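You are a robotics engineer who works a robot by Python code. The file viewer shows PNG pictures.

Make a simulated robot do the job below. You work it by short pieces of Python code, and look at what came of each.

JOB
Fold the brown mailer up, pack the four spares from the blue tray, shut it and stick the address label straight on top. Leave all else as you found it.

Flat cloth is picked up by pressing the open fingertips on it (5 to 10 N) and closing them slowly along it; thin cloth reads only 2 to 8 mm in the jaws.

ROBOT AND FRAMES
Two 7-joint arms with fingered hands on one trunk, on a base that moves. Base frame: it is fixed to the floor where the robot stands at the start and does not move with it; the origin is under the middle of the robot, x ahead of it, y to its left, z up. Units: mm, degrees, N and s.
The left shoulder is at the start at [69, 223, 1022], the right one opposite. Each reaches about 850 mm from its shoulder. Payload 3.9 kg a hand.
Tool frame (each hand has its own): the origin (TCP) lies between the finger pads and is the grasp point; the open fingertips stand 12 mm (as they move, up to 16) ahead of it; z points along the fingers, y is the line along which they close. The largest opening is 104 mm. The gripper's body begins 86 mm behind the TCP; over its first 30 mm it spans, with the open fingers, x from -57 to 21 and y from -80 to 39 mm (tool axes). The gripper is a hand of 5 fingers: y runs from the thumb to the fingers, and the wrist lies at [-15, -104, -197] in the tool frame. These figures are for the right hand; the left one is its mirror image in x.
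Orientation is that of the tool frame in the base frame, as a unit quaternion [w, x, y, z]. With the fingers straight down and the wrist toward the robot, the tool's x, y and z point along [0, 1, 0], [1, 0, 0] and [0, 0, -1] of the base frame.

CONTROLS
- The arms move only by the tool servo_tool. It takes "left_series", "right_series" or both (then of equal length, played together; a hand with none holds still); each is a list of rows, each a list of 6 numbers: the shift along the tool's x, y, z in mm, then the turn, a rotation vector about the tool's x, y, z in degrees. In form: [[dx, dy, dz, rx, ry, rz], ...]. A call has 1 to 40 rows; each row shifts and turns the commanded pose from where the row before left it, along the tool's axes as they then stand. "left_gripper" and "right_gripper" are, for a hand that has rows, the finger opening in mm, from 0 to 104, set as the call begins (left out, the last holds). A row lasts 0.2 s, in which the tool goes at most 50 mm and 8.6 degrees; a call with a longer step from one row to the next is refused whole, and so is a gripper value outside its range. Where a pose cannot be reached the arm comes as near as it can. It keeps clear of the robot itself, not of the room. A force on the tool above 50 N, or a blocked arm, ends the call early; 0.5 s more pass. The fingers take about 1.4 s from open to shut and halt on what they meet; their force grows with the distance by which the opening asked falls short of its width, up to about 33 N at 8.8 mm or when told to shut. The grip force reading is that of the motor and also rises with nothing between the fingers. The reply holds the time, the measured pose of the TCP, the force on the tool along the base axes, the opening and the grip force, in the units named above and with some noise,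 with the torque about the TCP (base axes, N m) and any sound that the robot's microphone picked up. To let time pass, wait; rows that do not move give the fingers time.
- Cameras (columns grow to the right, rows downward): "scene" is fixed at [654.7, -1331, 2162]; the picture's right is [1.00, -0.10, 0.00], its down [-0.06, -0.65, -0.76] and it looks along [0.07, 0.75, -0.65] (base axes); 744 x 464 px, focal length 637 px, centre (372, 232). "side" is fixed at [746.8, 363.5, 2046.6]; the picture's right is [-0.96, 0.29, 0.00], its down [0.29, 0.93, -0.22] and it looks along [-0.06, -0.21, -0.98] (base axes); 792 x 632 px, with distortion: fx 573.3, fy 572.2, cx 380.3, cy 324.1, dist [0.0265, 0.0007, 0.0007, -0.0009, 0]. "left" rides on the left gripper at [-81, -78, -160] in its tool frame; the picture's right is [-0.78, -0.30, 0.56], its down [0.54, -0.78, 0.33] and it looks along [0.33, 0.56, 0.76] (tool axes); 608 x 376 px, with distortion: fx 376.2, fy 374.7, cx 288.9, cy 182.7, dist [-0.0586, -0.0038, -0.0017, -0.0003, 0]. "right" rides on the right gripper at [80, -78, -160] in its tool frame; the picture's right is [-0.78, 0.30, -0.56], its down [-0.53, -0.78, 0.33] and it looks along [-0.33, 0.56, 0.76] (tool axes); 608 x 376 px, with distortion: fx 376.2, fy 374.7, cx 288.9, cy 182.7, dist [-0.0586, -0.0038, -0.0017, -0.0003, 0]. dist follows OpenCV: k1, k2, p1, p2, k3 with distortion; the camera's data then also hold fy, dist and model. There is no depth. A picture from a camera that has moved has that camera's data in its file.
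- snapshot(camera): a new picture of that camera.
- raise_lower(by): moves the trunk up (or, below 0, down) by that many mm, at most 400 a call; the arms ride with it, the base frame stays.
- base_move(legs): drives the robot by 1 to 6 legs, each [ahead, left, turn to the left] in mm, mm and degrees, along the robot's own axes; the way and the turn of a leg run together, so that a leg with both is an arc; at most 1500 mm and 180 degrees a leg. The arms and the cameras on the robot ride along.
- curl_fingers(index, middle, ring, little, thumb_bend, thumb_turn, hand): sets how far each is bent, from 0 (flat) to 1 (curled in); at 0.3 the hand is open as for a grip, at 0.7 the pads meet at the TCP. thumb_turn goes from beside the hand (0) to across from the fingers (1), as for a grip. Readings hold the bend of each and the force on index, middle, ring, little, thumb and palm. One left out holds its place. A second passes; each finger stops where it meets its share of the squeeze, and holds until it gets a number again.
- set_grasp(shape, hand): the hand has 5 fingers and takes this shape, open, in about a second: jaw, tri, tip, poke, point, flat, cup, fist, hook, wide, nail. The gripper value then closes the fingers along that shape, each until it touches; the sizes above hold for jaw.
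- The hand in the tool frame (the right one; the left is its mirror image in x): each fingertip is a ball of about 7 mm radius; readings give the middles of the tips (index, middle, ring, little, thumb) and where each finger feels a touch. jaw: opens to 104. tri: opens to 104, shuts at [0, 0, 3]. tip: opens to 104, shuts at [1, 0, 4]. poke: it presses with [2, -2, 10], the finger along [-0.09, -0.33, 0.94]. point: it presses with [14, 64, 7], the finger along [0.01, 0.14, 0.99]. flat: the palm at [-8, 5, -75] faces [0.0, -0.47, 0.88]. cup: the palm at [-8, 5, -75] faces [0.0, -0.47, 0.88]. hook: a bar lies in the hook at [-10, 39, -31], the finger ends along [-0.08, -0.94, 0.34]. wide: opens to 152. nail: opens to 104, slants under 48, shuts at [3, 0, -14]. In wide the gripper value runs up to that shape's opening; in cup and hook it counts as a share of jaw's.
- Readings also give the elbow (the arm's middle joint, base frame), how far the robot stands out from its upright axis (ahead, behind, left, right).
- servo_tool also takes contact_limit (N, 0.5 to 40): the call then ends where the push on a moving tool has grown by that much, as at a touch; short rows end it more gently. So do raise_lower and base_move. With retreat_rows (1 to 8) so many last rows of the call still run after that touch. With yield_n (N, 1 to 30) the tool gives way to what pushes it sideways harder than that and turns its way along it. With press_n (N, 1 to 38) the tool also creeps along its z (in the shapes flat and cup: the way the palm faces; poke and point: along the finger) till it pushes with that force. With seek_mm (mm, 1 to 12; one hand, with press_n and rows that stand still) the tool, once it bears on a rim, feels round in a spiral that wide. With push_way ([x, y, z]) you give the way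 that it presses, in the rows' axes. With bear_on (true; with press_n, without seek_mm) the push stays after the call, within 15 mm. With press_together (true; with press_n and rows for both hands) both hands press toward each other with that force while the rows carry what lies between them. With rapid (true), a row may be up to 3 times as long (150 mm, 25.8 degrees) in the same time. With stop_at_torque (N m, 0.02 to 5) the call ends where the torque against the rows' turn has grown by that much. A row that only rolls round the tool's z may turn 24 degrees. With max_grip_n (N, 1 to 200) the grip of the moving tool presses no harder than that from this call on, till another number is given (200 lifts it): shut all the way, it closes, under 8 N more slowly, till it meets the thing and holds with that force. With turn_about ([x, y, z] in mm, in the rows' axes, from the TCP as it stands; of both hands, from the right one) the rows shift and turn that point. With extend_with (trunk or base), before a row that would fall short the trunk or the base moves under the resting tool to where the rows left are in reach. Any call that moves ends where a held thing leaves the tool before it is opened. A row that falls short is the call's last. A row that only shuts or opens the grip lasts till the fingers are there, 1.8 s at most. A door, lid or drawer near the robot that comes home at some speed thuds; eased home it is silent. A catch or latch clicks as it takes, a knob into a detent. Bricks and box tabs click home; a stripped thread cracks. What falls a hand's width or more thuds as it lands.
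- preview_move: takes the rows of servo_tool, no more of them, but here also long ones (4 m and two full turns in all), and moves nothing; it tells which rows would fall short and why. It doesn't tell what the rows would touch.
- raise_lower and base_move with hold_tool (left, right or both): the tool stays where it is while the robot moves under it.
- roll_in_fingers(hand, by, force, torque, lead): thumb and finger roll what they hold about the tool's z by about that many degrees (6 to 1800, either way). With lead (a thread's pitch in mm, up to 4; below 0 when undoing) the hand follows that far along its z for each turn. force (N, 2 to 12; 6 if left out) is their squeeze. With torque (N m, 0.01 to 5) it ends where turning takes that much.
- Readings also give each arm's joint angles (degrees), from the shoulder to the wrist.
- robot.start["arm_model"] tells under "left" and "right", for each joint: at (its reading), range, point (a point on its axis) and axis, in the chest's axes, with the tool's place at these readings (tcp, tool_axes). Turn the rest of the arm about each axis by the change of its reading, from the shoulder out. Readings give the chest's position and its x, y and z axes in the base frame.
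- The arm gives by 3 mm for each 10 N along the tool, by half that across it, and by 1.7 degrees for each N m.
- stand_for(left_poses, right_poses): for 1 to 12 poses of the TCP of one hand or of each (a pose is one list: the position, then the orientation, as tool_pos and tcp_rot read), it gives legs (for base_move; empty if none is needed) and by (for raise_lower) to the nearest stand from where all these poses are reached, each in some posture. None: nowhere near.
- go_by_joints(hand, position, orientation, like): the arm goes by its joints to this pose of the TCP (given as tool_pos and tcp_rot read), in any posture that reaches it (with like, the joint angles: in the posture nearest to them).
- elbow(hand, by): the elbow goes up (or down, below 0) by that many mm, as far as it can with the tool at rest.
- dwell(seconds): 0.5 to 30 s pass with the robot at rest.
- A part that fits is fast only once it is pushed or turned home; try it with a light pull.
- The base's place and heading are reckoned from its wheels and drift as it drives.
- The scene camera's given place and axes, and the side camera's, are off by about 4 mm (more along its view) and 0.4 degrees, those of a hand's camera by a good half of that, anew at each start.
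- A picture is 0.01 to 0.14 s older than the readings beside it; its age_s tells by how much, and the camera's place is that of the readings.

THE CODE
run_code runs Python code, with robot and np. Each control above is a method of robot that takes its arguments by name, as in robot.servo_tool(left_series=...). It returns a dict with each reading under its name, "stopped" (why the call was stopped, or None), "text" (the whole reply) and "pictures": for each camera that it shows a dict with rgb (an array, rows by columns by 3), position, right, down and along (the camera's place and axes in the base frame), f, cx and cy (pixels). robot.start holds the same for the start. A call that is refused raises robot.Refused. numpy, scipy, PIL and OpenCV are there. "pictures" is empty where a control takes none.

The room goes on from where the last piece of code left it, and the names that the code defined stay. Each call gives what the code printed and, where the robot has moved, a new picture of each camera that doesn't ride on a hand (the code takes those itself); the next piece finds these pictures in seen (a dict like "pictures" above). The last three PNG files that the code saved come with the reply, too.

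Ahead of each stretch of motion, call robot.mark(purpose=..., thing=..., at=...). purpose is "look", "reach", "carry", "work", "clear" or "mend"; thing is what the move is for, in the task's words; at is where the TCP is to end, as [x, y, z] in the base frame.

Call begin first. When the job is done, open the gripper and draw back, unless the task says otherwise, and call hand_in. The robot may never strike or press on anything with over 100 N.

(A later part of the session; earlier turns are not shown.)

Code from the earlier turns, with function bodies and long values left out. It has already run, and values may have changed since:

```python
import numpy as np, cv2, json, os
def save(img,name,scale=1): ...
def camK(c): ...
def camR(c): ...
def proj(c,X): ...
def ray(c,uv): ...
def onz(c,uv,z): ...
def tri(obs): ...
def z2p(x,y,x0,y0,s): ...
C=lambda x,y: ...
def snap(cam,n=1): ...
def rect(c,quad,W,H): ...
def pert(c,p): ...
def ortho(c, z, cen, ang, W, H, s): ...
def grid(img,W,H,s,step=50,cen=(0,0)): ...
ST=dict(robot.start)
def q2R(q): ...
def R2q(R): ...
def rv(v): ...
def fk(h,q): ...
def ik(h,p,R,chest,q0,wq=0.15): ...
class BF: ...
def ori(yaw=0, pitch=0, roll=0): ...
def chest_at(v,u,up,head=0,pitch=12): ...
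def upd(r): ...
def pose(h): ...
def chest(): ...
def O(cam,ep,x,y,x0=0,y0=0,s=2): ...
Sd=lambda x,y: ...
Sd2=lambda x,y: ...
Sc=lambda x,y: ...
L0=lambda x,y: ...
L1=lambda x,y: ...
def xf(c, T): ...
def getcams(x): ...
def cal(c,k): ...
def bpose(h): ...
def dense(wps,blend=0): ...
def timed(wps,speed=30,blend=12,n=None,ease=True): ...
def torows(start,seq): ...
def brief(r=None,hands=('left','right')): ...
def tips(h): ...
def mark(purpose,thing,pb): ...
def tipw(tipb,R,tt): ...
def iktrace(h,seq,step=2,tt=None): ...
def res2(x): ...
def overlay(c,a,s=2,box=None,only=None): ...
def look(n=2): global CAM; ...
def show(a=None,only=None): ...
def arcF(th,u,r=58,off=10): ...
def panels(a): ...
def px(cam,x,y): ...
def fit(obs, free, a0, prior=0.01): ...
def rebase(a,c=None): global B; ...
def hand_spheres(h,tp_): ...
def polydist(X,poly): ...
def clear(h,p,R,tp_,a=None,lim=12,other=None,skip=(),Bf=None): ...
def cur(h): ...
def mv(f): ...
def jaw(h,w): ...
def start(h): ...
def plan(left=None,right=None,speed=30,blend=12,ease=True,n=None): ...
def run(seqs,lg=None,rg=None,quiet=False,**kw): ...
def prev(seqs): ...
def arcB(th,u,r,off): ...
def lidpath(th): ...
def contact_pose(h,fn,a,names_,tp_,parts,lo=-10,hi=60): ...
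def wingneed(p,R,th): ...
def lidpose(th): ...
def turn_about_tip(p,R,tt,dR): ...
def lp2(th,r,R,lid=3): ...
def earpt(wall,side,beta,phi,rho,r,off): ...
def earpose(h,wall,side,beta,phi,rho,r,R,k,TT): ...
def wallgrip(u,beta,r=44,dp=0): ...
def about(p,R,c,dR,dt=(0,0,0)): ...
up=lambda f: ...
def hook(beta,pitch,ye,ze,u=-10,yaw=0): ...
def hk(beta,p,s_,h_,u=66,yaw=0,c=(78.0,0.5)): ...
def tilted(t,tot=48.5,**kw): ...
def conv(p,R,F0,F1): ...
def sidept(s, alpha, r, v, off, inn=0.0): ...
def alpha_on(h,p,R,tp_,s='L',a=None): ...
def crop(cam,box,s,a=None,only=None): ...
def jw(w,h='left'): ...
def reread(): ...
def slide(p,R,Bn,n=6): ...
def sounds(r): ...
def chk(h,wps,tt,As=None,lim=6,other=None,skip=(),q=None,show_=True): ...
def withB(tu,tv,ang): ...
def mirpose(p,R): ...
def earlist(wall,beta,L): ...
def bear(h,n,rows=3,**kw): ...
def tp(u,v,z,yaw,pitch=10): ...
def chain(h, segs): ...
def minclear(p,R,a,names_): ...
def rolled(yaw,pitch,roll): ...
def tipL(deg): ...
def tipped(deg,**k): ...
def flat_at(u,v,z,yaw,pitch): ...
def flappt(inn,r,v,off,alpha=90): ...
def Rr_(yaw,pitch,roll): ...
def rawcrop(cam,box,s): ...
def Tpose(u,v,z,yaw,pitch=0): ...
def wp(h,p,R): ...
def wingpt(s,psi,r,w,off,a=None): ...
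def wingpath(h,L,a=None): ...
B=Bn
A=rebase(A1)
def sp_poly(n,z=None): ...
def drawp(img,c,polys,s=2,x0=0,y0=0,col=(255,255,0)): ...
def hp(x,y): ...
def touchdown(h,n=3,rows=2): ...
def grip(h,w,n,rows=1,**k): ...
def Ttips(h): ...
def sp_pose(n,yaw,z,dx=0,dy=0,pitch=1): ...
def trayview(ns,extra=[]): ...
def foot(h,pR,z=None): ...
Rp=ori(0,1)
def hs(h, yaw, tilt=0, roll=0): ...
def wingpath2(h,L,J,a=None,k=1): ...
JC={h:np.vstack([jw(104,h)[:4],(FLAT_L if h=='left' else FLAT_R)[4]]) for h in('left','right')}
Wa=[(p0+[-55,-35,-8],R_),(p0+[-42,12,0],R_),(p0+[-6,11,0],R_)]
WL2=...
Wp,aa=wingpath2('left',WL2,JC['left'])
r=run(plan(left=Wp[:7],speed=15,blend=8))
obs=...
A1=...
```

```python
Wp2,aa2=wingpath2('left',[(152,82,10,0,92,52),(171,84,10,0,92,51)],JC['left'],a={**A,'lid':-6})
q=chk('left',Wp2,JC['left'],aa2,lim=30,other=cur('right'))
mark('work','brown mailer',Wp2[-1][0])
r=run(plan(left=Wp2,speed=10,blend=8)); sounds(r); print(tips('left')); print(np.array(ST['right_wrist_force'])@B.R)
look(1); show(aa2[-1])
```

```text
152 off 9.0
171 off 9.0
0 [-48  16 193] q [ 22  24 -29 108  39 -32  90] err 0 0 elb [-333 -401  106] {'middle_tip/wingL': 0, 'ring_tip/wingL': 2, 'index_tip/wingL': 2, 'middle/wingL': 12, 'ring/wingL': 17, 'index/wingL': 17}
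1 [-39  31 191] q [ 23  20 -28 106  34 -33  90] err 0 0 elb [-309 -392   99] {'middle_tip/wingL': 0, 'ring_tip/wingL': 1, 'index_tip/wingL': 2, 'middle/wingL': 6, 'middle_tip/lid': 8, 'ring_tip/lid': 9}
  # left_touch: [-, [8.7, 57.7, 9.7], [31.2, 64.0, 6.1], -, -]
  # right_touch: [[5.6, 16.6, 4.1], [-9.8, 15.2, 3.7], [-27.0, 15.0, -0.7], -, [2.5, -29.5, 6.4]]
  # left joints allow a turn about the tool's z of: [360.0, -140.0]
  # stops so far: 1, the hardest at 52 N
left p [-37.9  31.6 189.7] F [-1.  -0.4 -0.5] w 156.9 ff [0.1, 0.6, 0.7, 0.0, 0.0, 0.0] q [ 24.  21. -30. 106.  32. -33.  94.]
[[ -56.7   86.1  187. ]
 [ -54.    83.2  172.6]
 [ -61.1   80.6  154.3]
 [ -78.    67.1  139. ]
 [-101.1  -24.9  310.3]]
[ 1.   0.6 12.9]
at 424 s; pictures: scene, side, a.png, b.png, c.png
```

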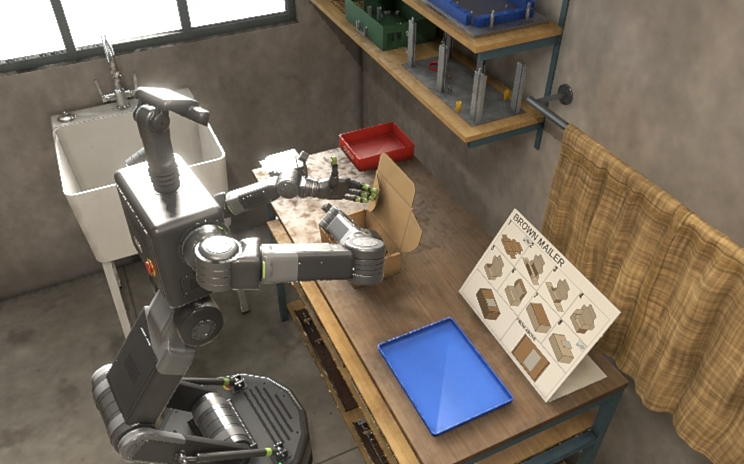

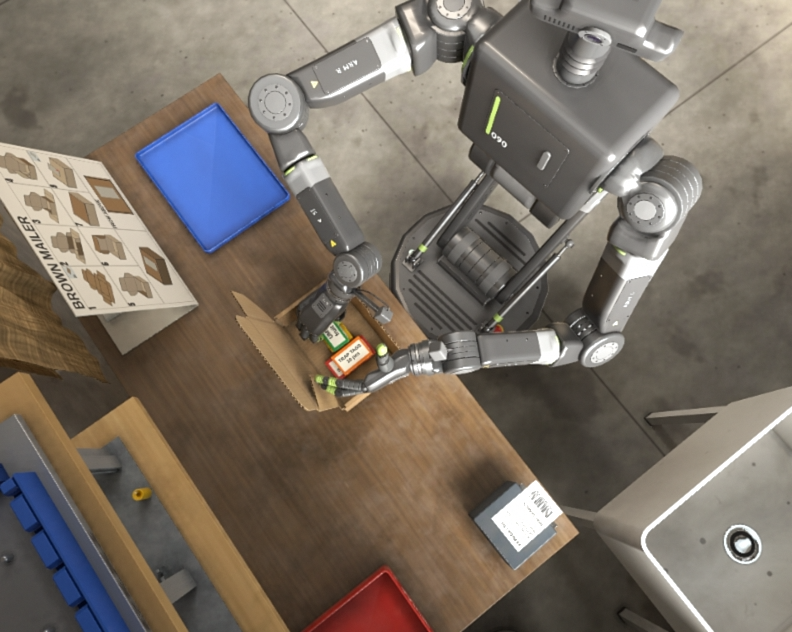

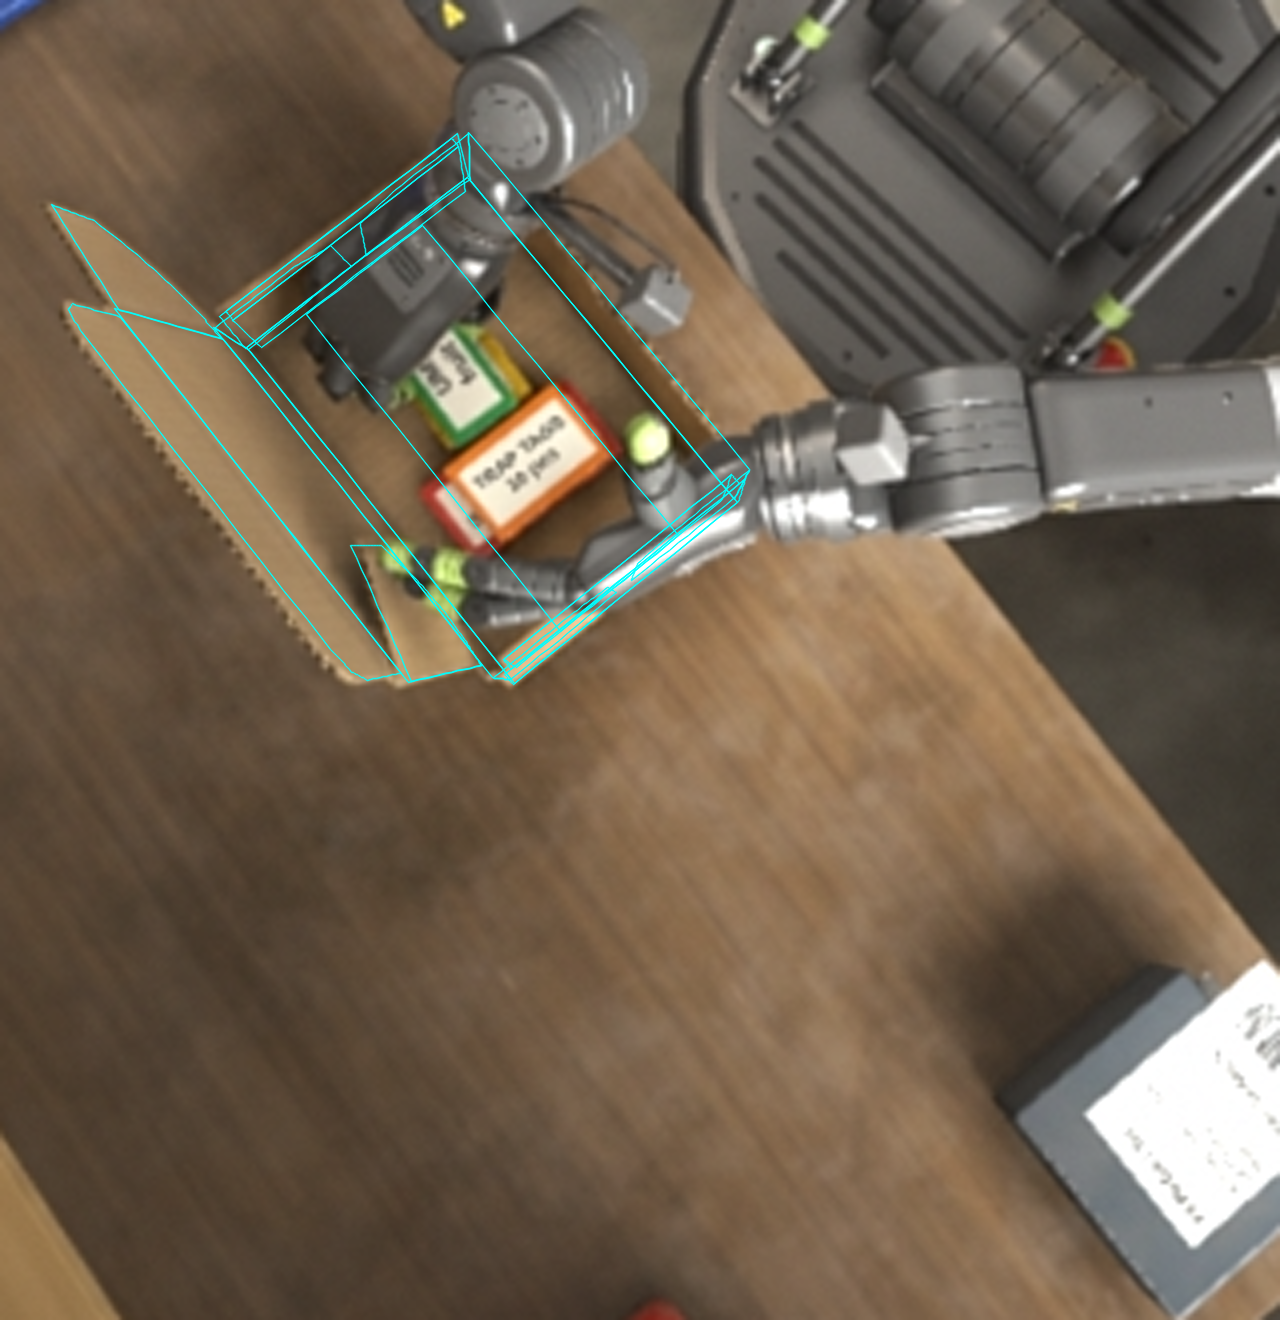

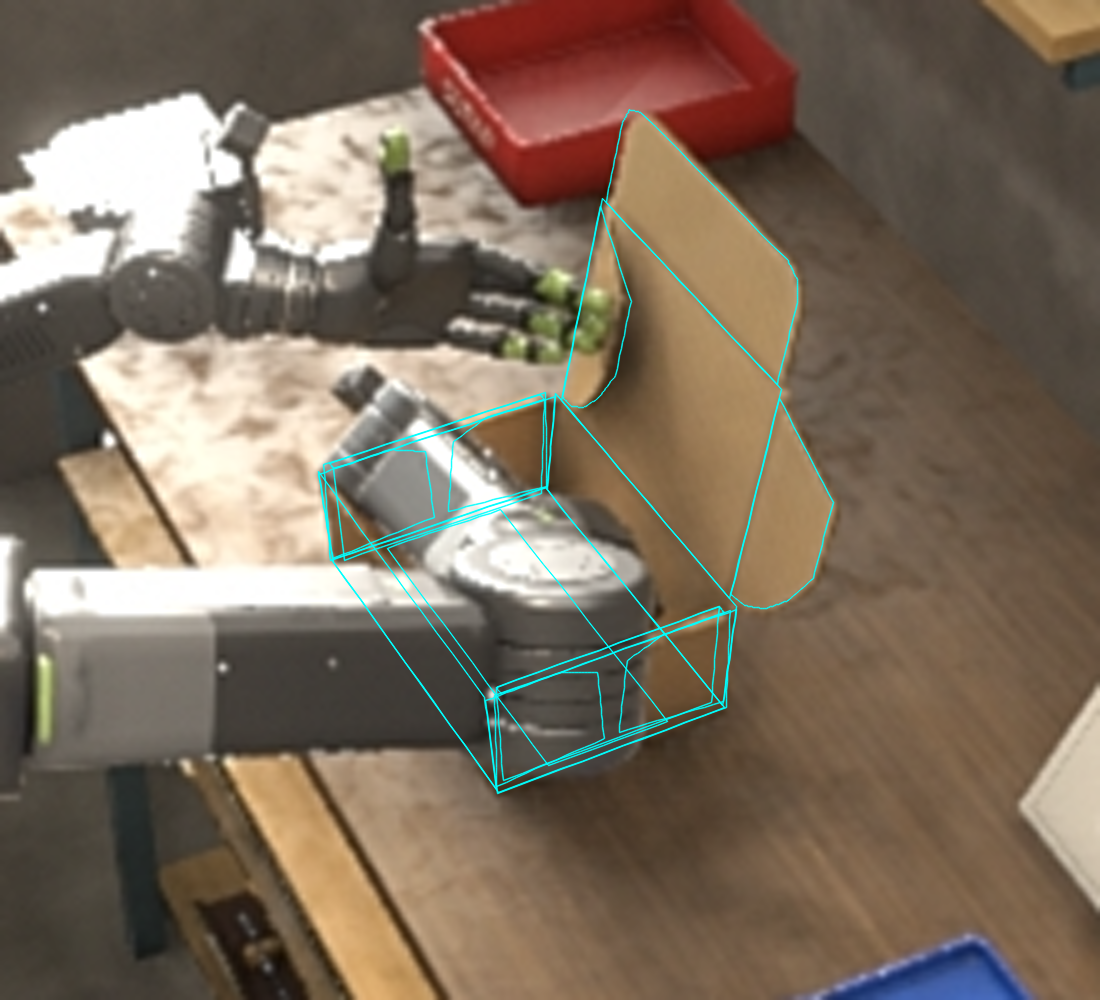

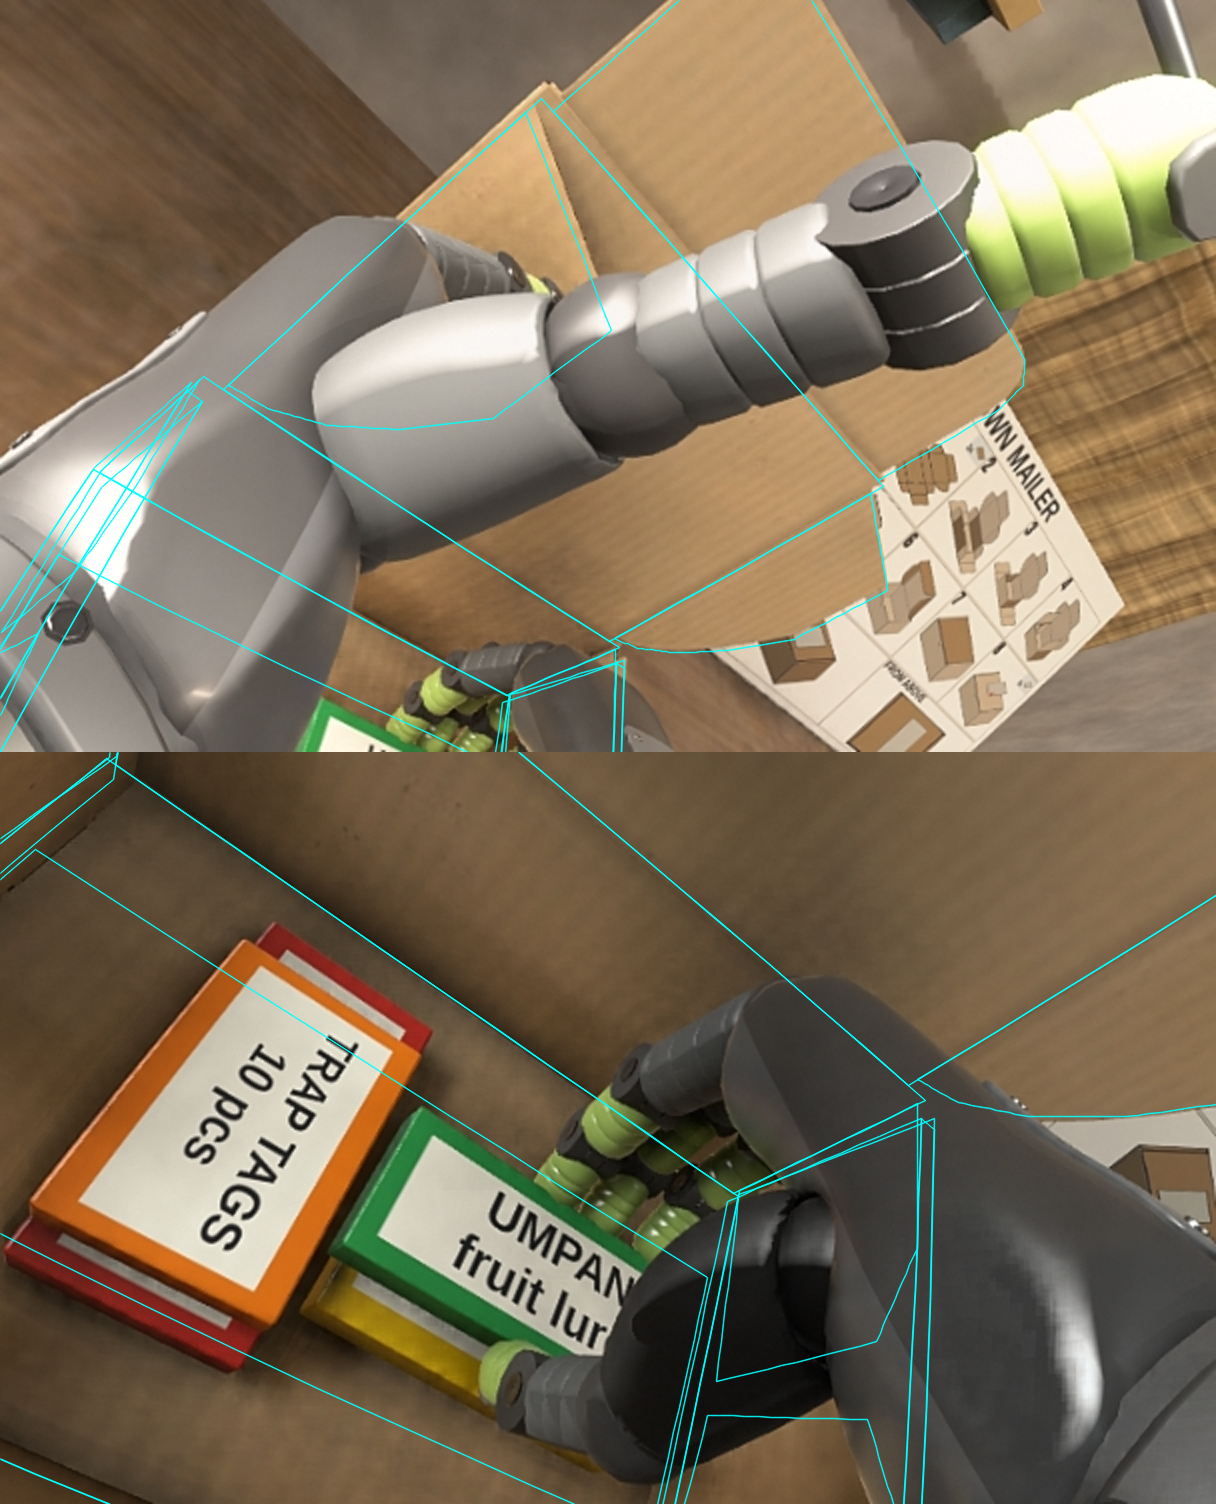

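```python
pe,Re=Wp2[-1]
Wr,ar=wingpath2('left',[(150,82,10,0,92,50),(125,80,10,0,92,51),(100,78,10,0,92,52),(75,76,10,0,92,54)],JC['left'],a={**A,'lid':-2})
s=chain('left',[([(pe+[0.5,5,0],Re)],3,2),(Wr,16,8)])
mark('work','brown mailer',Wr[-1][0])
r=run({'left':s}); sounds(r); print(tips('left')); print(np.array(ST['right_wrist_force'])@B.R)
look(2); show({**A,'wingL':92})
```

```text
150 off 9.0
125 off 9.0
100 off 9.5
75 off 10.0
left off aim by [-1.6  1.2  1.6]
  # right_touch: [[6.3, 16.2, 4.3], [-9.4, 15.2, 3.9], [-26.6, 15.0, 0.3], -, [2.5, -29.7, 7.0]]
  # left joints allow a turn about the tool's z of: [0.0, -170.0]
  # stops so far: 1, the hardest at 52 N
left p [-121.    -8.6  195.8] F [-0.2 -0.3  0.9] w 157.2 ff [0.1, 0.0, 0.0, 0.0, 0.1, 0.0] q [ 29.  48. -39. 108.  71. -18.  77.]
[[-132.    48.   192.9]
 [-132.3   46.5  175.2]
 [-136.6   43.4  159.2]
 [-155.5   32.1  144.9]
 [-192.   -55.4  316.2]]
[ 1.3 -1.3 13.4]
at 427 s; pictures: scene, side, a.png, b.png, c.png
```

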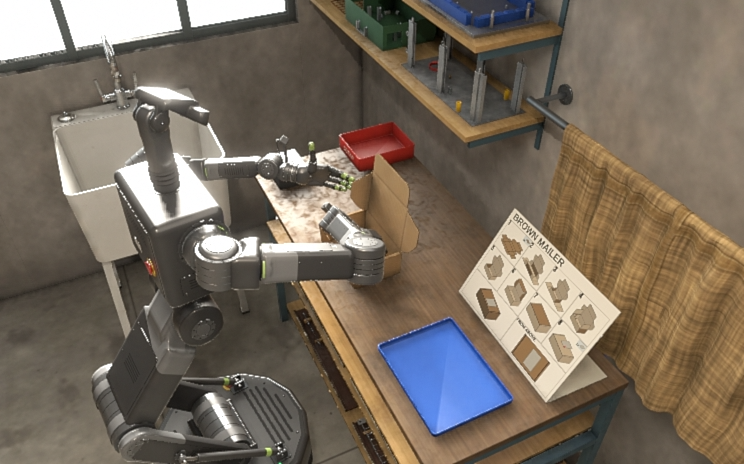

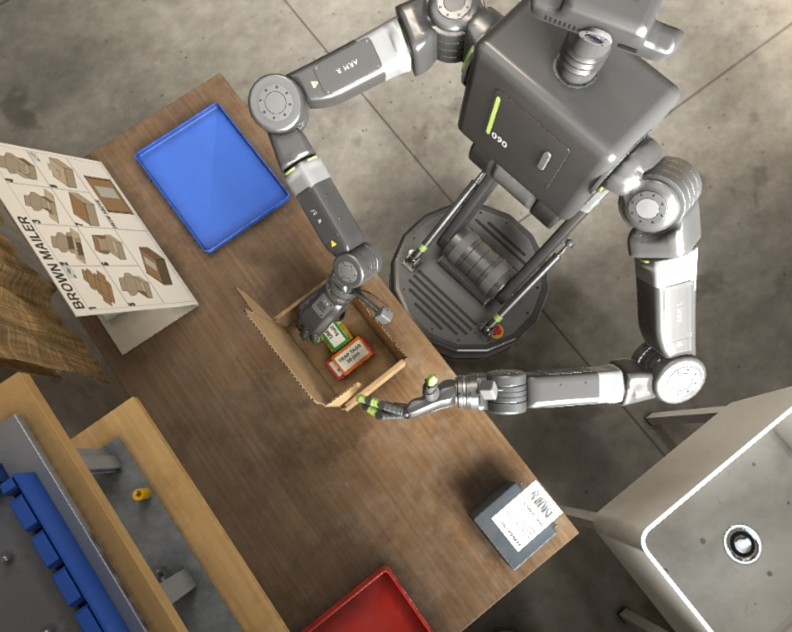

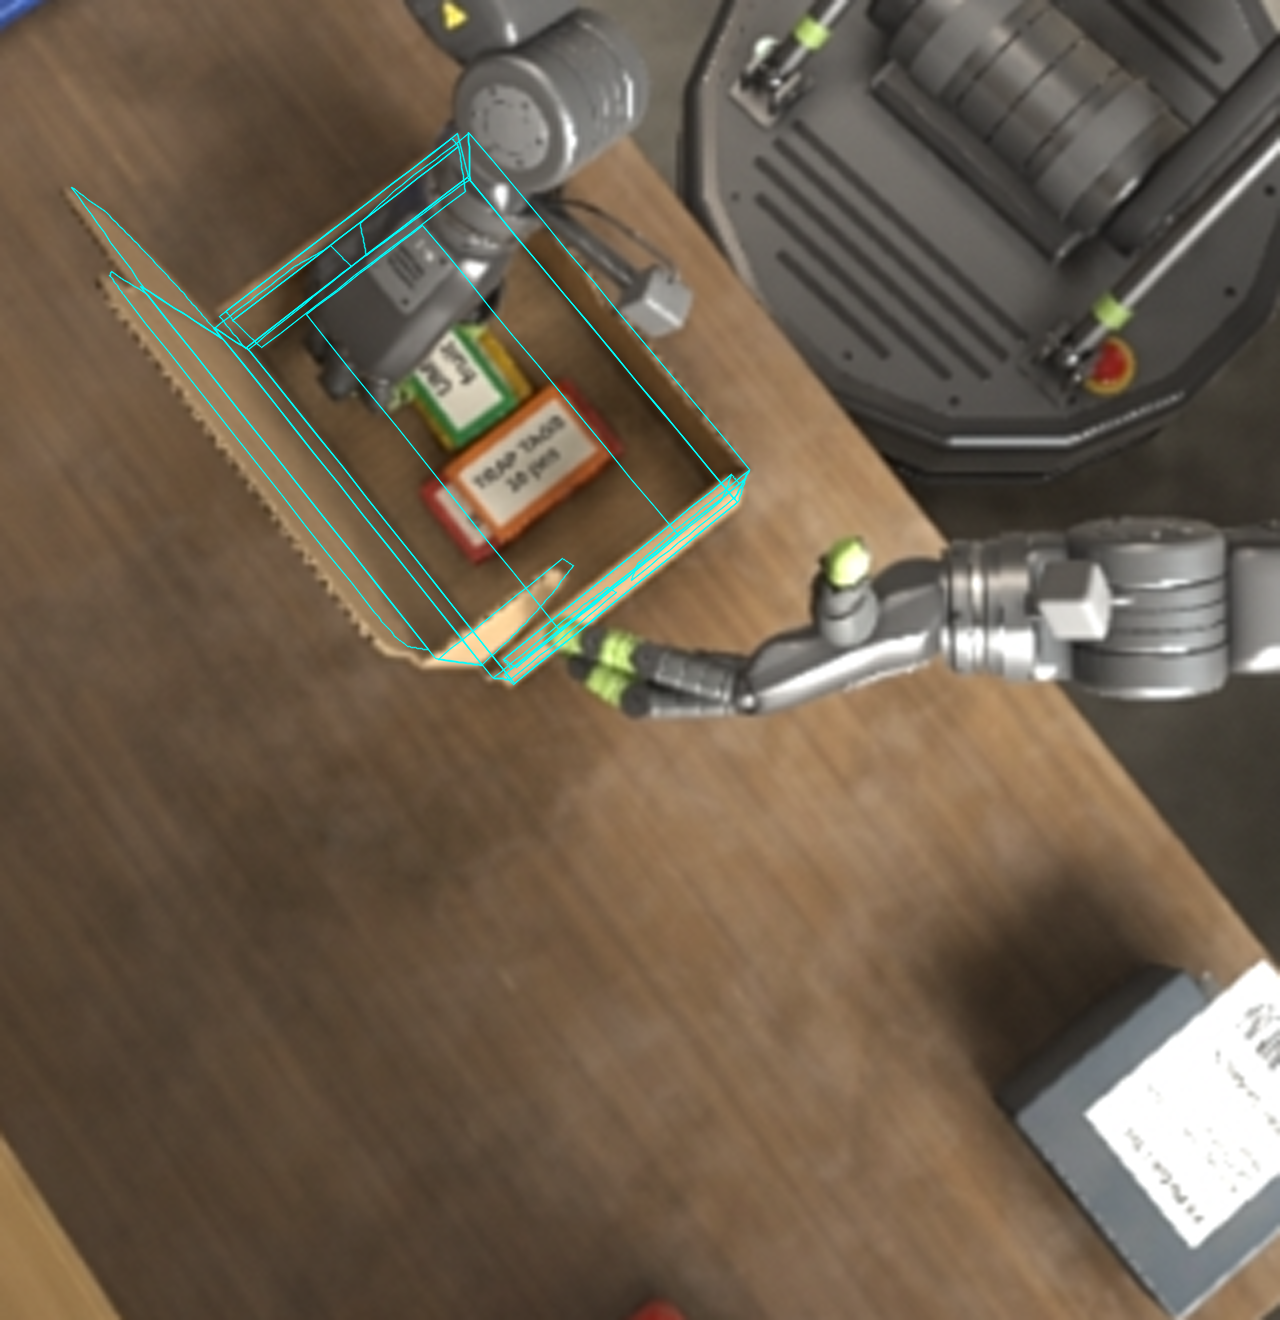

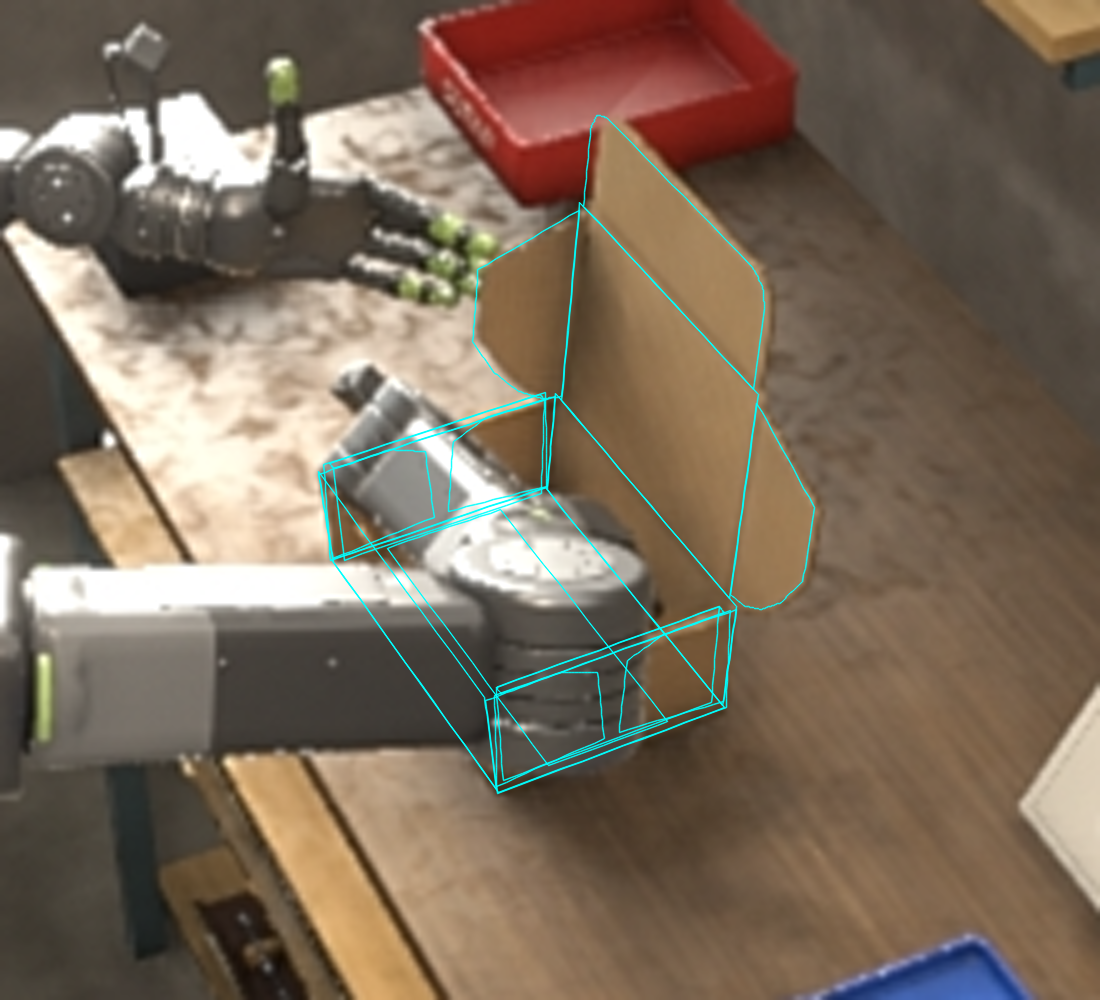

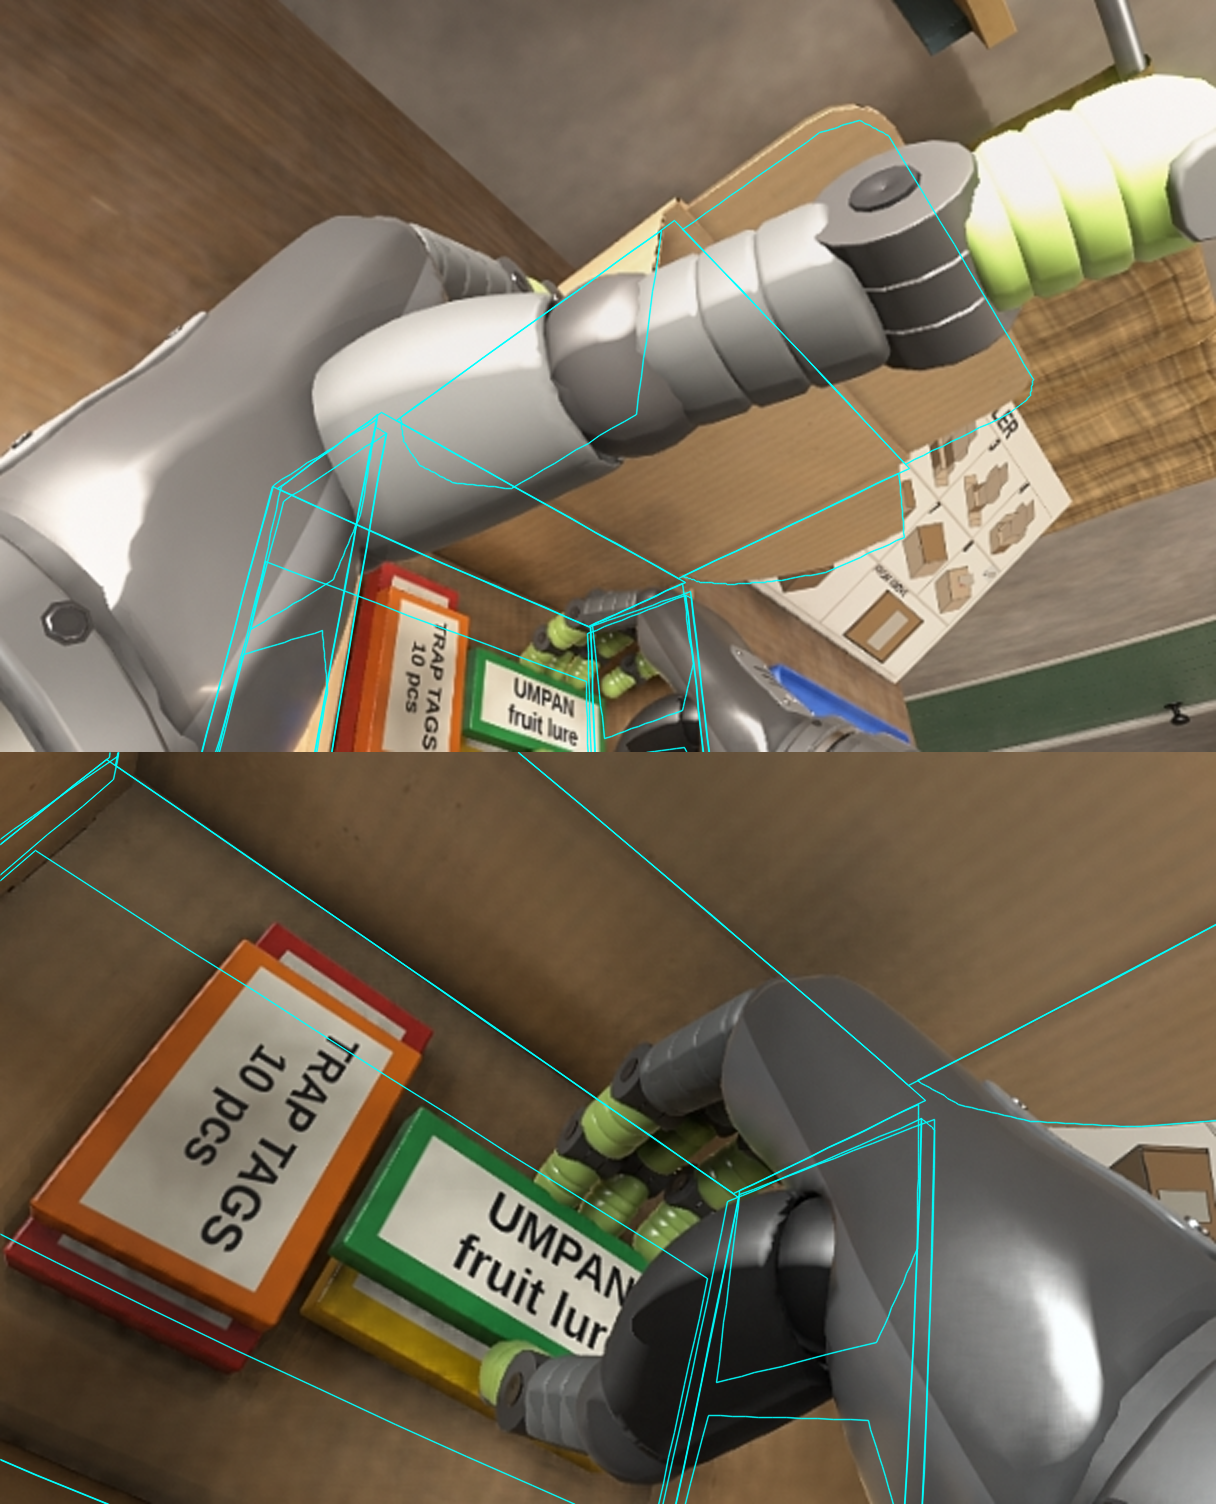

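```python
A={**A,'wingL':92,'lid':-1.5,'tuck':0}
def facept(name,a,u,s,off):
    P=panels(a)[name]; o=(P[0]+P[1])/2; eu=(P[1]-P[0]); eu/=np.linalg.norm(eu)
    es=P[2]-P[1]; es-=eu*(es@eu); es/=np.linalg.norm(es); n=np.cross(es,eu)   # outer normal
    return o+u*eu+s*es+off*n
print(facept('lid',A,0,149,0),facept('lid',A,0,149,10),facept('tuck',A,0,72,0))
FN=['index','middle','ring','little']
def tuckpath(L,J,u,a=None,k=0):
    out=[];aa=[]
    for th,yaw,pitch,s_ in L:
        R=ori(yaw,pitch); a_={**(a or A),'tuck':th}
        w,off=contact_pose('right',lambda off:tipw(facept('tuck',a_,u,s_,off),R,J[k]),a_,['tuck'],J,FN,lo=0,hi=40)
        out.append(w); aa.append(a_); print(th,'off',off,end='; ')
    print(); return out,aa
JR=jw(104,'right')
Rl=hs('left',95,6,0)
sup,off=contact_pose('left',lambda off:tipw(facept('lid',A,-12,134,-off),Rl,JC['left'][0]),A,['lid'],JC['left'],FN,lo=0,hi=40); print('sup off',off,sup[0],JC['left']@Rl.T+sup[0])
chk('left',[sup],JC['left'],{**A,'tuck':80},lim=25)
for yaw,pit in[(15,20),(30,20),(30,30)]:
    TL=[(0,yaw,pit,57),(25,yaw,pit,58),(50,yaw,pit-3,58),(75,yaw,pit-6,57),(95,yaw,pit-8,56)]
    Wt,at=tuckpath(TL,JR,-12)
    chk('right',Wt,JR,at,lim=25,other=('left',*sup,JC['left']))
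```

```text
[ -0.8 100.5 225.2] [ -0.8 110.4 224.1] [ -1.  108.8 296.7]
sup off 11.0 [ 15.8  38.3 211.1] [[-12.7  87.9 211.5]
 [-13.5  88.  194.7]
 [-16.3  84.6 179.2]
 [-29.4  70.3 164.5]
 [  7.9 -32.8 309.7]]
0 [ 16  38 211] q [ 19   4 -29 107   0 -37 105] err 0 0 elb [-217 -396   77] {'middle_tip/lid': 0, 'ring_tip/lid': 2, 'index_tip/lid': 2, 'middle/lid': 6, 'index/tuck': 8, 'index_tip/tuck': 8}
0 off 25.5; 25 off 13.5; 50 off 9.0; 75 off 9.0; 95 off 8.5; 
0 [  7  79 262] q [ 95  29 -90 101  40 -69  73] err 0 0 elb [ 357 -156  401] {'index/tuck': 0, 'index_tip/tuck': 2, 'little_tip/tuck': 12, 'little/tuck': 12, 'middle/tuck': 16, 'ring/tuck': 17}
1 [  7  42 267] q [ 94  30 -87 109  39 -75  76] err 0 0 elb [ 364 -159  398] {'thumb/hand': -10, 'index/tuck': 0, 'index_tip/tuck': 0, 'middle_tip/tuck': 13, 'little_tip/tuck': 15, 'middle/tuck': 15}
2 [  8  14 259] q [ 95  30 -88 113  42 -78  79] err 0 0 elb [ 365 -159  404] {'thumb/hand': -2, 'index_tip/tuck': 0, 'index/tuck': 5, 'middle_tip/tuck': 7, 'thumb_tip/hand': 10, 'ring_tip/tuck': 15}
3 [  8  -4 243] q [ 96  30 -90 115  45 -79  81] err 0 0 elb [ 364 -159  406] {'index_tip/tuck': 0, 'palm/hand': 0, 'middle_tip/tuck': 4, 'thumb/hand': 9, 'ring_tip/tuck': 12, 'index/tuck': 12}
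4 [  8 -10 226] q [ 95  29 -91 115  45 -79  81] err 0 0 elb [ 362 -158  401] {'palm/hand': -16, 'index_tip/tuck': 0, 'middle_tip/tuck': 0, 'ring_tip/tuck': 7, 'index/hand': 8, 'thumb/hand': 11}
0 off 23.0; 25 off 13.0; 50 off 9.0; 75 off 9.0; 95 off 8.5; 
0 [ 20  84 262] q [ 92  35 -86 100  49 -53  54] err 0 0 elb [ 394 -171  388] {'index/tuck': 0, 'index_tip/tuck': 0, 'middle/tuck': 18, 'little/tuck': 19, 'middle_tip/tuck': 19, 'little_tip/tuck': 21}
1 [ 20  49 267] q [ 88  37 -80 108  46 -61  56] err 0 0 elb [ 403 -176  372] {'index/tuck': 0, 'index_tip/tuck': 0, 'middle_tip/tuck': 16, 'middle/tuck': 18, 'thumb/hand': 21, 'little/tuck': 23}
2 [ 21  21 259] q [ 87  37 -79 112  47 -66  57] err 0 0 elb [ 404 -176  368] {'index_tip/tuck': 0, 'index/tuck': 5, 'middle_tip/tuck': 9, 'thumb/hand': 16, 'ring_tip/tuck': 21, 'middle/tuck': 22}
3 [ 21   4 243] q [ 87  37 -80 114  48 -68  58] err 0 0 elb [ 403 -176  365] {'index_tip/tuck': 0, 'middle_tip/tuck': 5, 'palm/hand': 9, 'index/tuck': 13, 'ring_tip/tuck': 15, 'index/hand': 19}
4 [ 21  -3 226] q [ 85  37 -81 114  48 -69  58] err 0 0 elb [ 401 -176  358] {'palm/hand': -2, 'index_tip/tuck': 0, 'middle_tip/tuck': 0, 'ring_tip/tuck': 7, 'index/hand': 11, 'index/tuck': 17}
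0 off 34.0; 25 off 17.0; 50 off 9.0; 75 off 9.0; 95 off 8.5; 
0 [ 18  98 251] q [ 87  38 -87 102  31 -46  64] err 0 0 elb [ 405 -177  365] {'index/tuck': 0, 'index_tip/tuck': 9, 'little/tuck': 15, 'ring/tuck': 18, 'middle/tuck': 18, 'little_tip/tuck': 24}
1 [ 18  56 259] q [ 81  39 -79 112  29 -55  62] err 0 0 elb [ 415 -185  340] {'index/tuck': 0, 'index_tip/tuck': 0, 'middle/tuck': 19, 'little/tuck': 19, 'middle_tip/tuck': 19, 'little_tip/tuck': 20}
2 [ 19  24 249] q [ 78  40 -76 117  31 -62  62] err 0 0 elb [ 416 -188  328] {'index_tip/tuck': 0, 'index/tuck': 2, 'middle_tip/tuck': 10, 'palm/hand': 15, 'middle/tuck': 19, 'thumb/hand': 20}
3 [ 20   6 233] q [ 76  39 -75 120  32 -65  61] err 0 0 elb [ 415 -189  319] {'index_tip/tuck': 0, 'palm/hand': 2, 'middle_tip/tuck': 6, 'index/hand': 7, 'index/tuck': 10, 'ring_tip/tuck': 15}
4 [ 20   0 216] q [ 74  39 -75 120  31 -66  61] err 0 0 elb [ 413 -191  309] {'index_tip/tuck': 0, 'middle_tip/tuck': 1, 'palm/hand': 1, 'index/hand': 5, 'ring_tip/tuck': 8, 'index/tuck': 15}
at 427 s; pictures: none, as the robot has not moved
```

```python
Rl=hs('left',88,6,0)
sup,off=contact_pose('left',lambda off:tipw(facept('lid',A,12,134,-off),Rl,JC['left'][0]),A,['lid'],JC['left'],FN,lo=0,hi=40); print('sup off',off,sup[0],JC['left']@Rl.T+sup[0])
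chk('left',[sup],JC['left'],{**A,'tuck':80},lim=35)
for yaw,pit in[(45,18),(55,20)]:
    TL=[(0,yaw,pit,57),(25,yaw,pit,58),(50,yaw,pit,58),(75,yaw,pit,57),(95,yaw,pit,56)]
    Wt,at=tuckpath(TL,JR,16)
    chk('right',Wt,JR,at,lim=35,other=('left',*sup,JC['left']),skip=('tuck',))
# closing grip reach
for al,pit in[(96,-5),(75,-5),(50,-6),(30,-8),(30,42),(22,50),(10,20),(0,0)]:
    a_={**A,'wingR':92,'lid':90+5.1-al,'tuck':42 if pit<0 else 95}
    J=JR if al>30 else jw(50,'right')
    w=tipw(facept('lid',a_,5,135,9),ori(0,pit),J[1]); print(al,end=' ')
    chk('right',[w],J,a_,lim=12)
```

```text
sup off 11.0 [ 33.6  35.2 211.2] [[ 11.3  87.9 211.6]
 [ 10.5  88.1 194.8]
 [  7.3  85.  179.2]
 [ -7.4  72.5 164.6]
 [ 17.1 -34.4 309.8]]
0 [ 34  35 211] q [ 22   6 -31 105  11 -35  99] err 0 0 elb [-234 -383   84] {'middle_tip/lid': 0, 'ring_tip/lid': 1, 'index_tip/lid': 2, 'middle/lid': 3, 'index/tuck': 7, 'ring/lid': 8}
0 off 20.5; 25 off 11.0; 50 off 8.5; 75 off 9.0; 95 off 8.5; 
0 [ 60  91 264] q [ 87  41 -78  93  73 -46  17] err 0 0 elb [ 424 -188  368] {}
1 [ 60  57 268] q [ 84  44 -73 102  68 -51  23] err 0 0 elb [ 437 -198  356] {}
2 [ 60  31 258] q [ 80  46 -70 109  64 -53  27] err 0 0 elb [ 446 -206  342] {}
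3 [ 60  15 239] q [ 76  47 -69 112  60 -53  29] err 0 0 elb [ 451 -213  327] {'ring_tip/lid': 34}
4 [ 60   9 220] q [ 72  47 -68 114  57 -53  30] err 0 0 elb [ 453 -218  312] {'ring_tip/lid': 24, 'middle_tip/hand': 24, 'index_tip/hand': 26, 'ring_tip/hand': 27, 'little_tip/lid': 32, 'palm/hand': 32}
0 off 19.5; 25 off 10.5; 50 off 8.5; 75 off 9.0; 95 off 8.5; 
0 [ 65  99 262] q [ 79  40 -66  87  85 -49  -7] err 0 0 elb [ 418 -188  334] {'thumb_tip/lid': 31, 'thumb_tip/wingR': 34}
1 [ 65  65 266] q [ 76  43 -63  96  81 -51   0] err 0 0 elb [ 434 -200  327] {}
2 [ 65  39 256] q [ 73  46 -62 103  77 -51   4] err 0 0 elb [ 446 -211  317] {}
3 [ 65  23 237] q [ 70  47 -61 107  73 -50   7] err 0 0 elb [ 453 -220  305] {'ring_tip/lid': 33, 'middle_tip/hand': 34}
4 [ 65  17 218] q [ 67  47 -61 108  71 -48   7] err 0 0 elb [ 455 -226  293] {'middle_tip/hand': 21, 'ring_tip/lid': 22, 'ring_tip/hand': 24, 'index_tip/hand': 26, 'little_tip/lid': 28, 'middle_tip/lid': 32}
96 0 [ -7  44 219] q [100  17 -94  86  67 -81  77] err 0 0 elb [ 293 -144  428] {'index_tip/lid': -7, 'index/tuck': -6, 'index_tip/tuck': -6, 'index/lid': -4, 'middle_tip/lid': 0, 'little_tip/tuck': 0}
75 0 [ -7  -5 219] q [103  19 -97  97  69 -83  86] err 0 0 elb [ 305 -148  444] {'index_tip/lid': -4, 'index_tip/tuck': -3, 'middle_tip/lid': 0, 'index/lid': 1, 'index/tuck': 1, 'ring_tip/lid': 5}
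50 0 [ -7 -59 196] q [ 103   19 -100  107   68  -84   96] err 0 0 elb [ 308 -149  446] {'index_tip/lid': -3, 'middle_tip/lid': 0, 'index_tip/tuck': 3, 'ring_tip/lid': 7, 'middle_tip/tuck': 8, 'index/lid': 9}
30 0 [ -7 -63 162] q [  98   19 -100  107   65  -83   97] err 0 0 elb [ 307 -145  419] {'index_tip/lid': -1, 'middle_tip/lid': 0, 'ring_tip/lid': 2, 'index_tip/tuck': 4, 'ring_tip/tuck': 5, 'middle_tip/tuck': 8}
30 0 [ -7 -58 133] q [ 32  14 -70 118 -42 -93  68] err 0 0 elb [ 294 -288  110] {'ring_tip/lid': -3, 'index_tip/lid': -3, 'middle_tip/lid': 0, 'ring_tip/tuck': 1, 'little_tip/lid': 2, 'little_tip/tuck': 2}
22 0 [ -7 -65 112] q [ 28  16 -74 114 -55 -88  75] err 0 0 elb [ 304 -308  100] {'ring_tip/lid': -3, 'index_tip/lid': -3, 'middle_tip/lid': 0, 'thumb_tip/front': 1, 'ring_tip/tuck': 1, 'little_tip/lid': 2}
10 0 [ -7 -83 102] q [  78   16 -104  120   17 -104  110] err 0 0 elb [ 290 -150  305] {'index_tip/lid': -1, 'middle_tip/lid': 0, 'ring_tip/lid': 2, 'ring_tip/tuck': 4, 'index_tip/tuck': 4, 'middle_tip/tuck': 8}
0 0 [ -7 -87  91] q [  87   18 -103  114   44  -88  107] err 0 0 elb [ 300 -143  353] {'middle_tip/lid': 0, 'index_tip/lid': 1, 'ring_tip/lid': 4, 'index_tip/tuck': 5, 'ring_tip/tuck': 7, 'middle_tip/tuck': 8}
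at 427 s; pictures: none, as the robot has not moved
```

```python
mark('clear','green spare',bpose('right')[0])
p0,Rr0=bpose('right')
JR=jw(80,'right')
TL=[(0,45,16,56),(12,45,16,57),(25,45,16,58),(50,45,16,58),(75,45,16,57),(95,45,16,56)]
Wt,at=tuckpath(TL,JR,16)
pt,Rt=Wt[0]
WR=[(np.array([43,2,85.]),Rp),(np.array([62,-8,150.]),ori(12,5)),(np.array([78,5,280.]),ori(38,14)),(np.array([pt[0]+5,50,316.]),Rt),(pt+[0,12,50],Rt),(pt+[0,10,2],Rt)]
pl,Rl0=bpose('left')
WLp=[(pl+[-8,-30,3],Rl0),(pl+[5,-58,8],hs('left',78,8)),(np.array([-40,-55,208.]),hs('left',83,7)),(sup[0]+[-6,-45,0],Rl),(sup[0]+[0,-8,0],Rl)]
def duo(sq,tl,tr,a,lim=25,step=1,skip=()):
    for i in range(0,len(sq['left']),step):
        l,r_=sq['left'][i],sq['right'][i]; a_=a[i] if isinstance(a,list) else a
        print(i,l[0].round().astype(int),clear('left',*l,tl,a_,lim=lim,other=('right',*r_,tr),skip=skip),'|',r_[0].round().astype(int),clear('right',*r_,tr,a_,lim=min(lim,14),skip=skip))
sR=timed([(p0+[0,0,3],Rr0)]+WR,32,22); n=len(sR); print(n)
sL=timed([start('left')]+WLp,30,22,n=n-5); sL=[start('left')]*5+sL
duo({'left':sL,'right':sR},JC['left'],JR,A,lim=40)
print(prev({'left':sL,'right':sR}))
```

```text
0 off 15.0; 12 off 10.0; 25 off 8.5; 50 off 8.5; 75 off 9.0; 95 off 9.0; 
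16
0 [-121   -9  196] {'index_tip/wingL': 17, 'middle_tip/wingL': 18, 'ring_tip/wingL': 22, 'index/wingL': 35, 'little_tip/wingL': 40} | [44  6 39] {'middle/back': 7, 'middle_tip/back': 7, 'middle/lid': 9, 'ring_tip/back': 11, 'ring/back': 11, 'little/spineR': 11}
1 [-121   -9  196] {'index_tip/wingL': 17, 'middle_tip/wingL': 18, 'ring_tip/wingL': 22, 'index/wingL': 35, 'little_tip/wingL': 40} | [44  4 61] {'middle/back': 11, 'middle/lid': 11, 'middle_tip/back': 12, 'middle_tip/lid': 12}
2 [-121   -9  196] {'index_tip/wingL': 17, 'middle_tip/wingL': 18, 'ring_tip/wingL': 22, 'index/wingL': 35, 'little_tip/wingL': 40} | [47  1 91] {}
3 [-121   -9  196] {'index_tip/wingL': 17, 'middle_tip/wingL': 18, 'ring_tip/wingL': 22, 'index/wingL': 35, 'little_tip/wingL': 40} | [ 53  -3 120] {}
4 [-121   -9  196] {'index_tip/wingL': 17, 'middle_tip/wingL': 18, 'ring_tip/wingL': 22, 'index/wingL': 35, 'little_tip/wingL': 40} | [ 60  -6 148] {}
5 [-122  -18  197] {'index_tip/wingL': 19, 'middle_tip/wingL': 20, 'ring_tip/wingL': 24, 'index/wingL': 37} | [ 65  -5 177] {}
6 [-123  -37  199] {'index_tip/wingL': 21, 'middle_tip/wingL': 22, 'ring_tip/wingL': 26} | [ 69  -2 205] {}
7 [-113  -56  203] {'middle_tip/wingL': 25, 'index_tip/wingL': 26, 'ring_tip/wingL': 29} | [ 72   0 234] {}
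8 [-91 -61 205] {'middle_tip/wingL': 24, 'ring_tip/wingL': 26, 'index_tip/wingL': 26, 'middle/wingL': 32, 'ring/wingL': 37, 'index/wingL': 37} | [ 75   5 262] {}
9 [-64 -58 207] {'middle/wingL': 22, 'middle_tip/wingL': 23, 'ring_tip/wingL': 26, 'ring/wingL': 27, 'index_tip/wingL': 31, 'little_tip/wingL': 32} | [ 72  16 285] {}
10 [-38 -50 208] {'middle/wingL': 24, 'middle_tip/wingL': 26, 'ring/wingL': 28, 'ring_tip/wingL': 29, 'little_tip/wingL': 36, 'index/wingL': 36} | [ 64  36 303] {}
11 [-14 -37 209] {'middle/wingL': 26, 'ring/wingL': 33, 'middle_tip/wingL': 39} | [ 57  61 314] {}
12 [  8 -21 210] {'middle/wingL': 35, 'ring/wingL': 40} | [ 53  87 315] {}
13 [ 25  -1 211] {'middle_tip/lid': 35, 'ring_tip/lid': 37, 'index_tip/lid': 38, 'middle/lid': 39} | [ 52 101 302] {}
14 [ 31  18 211] {'middle_tip/lid': 17, 'ring_tip/lid': 18, 'index_tip/lid': 19, 'middle/lid': 20, 'index_tip/tuck': 24, 'ring/lid': 25} | [ 52 103 282] {'index_tip/tuck': 12}
15 [ 34  27 211] {'middle_tip/lid': 8, 'ring_tip/lid': 9, 'index_tip/lid': 10, 'middle/lid': 11, 'ring/lid': 16, 'index_tip/tuck': 16} | [ 52 103 272] {'index/tuck': 10, 'index_tip/tuck': 10}
every row is in reach
True
at 427 s; pictures: scene, side
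```

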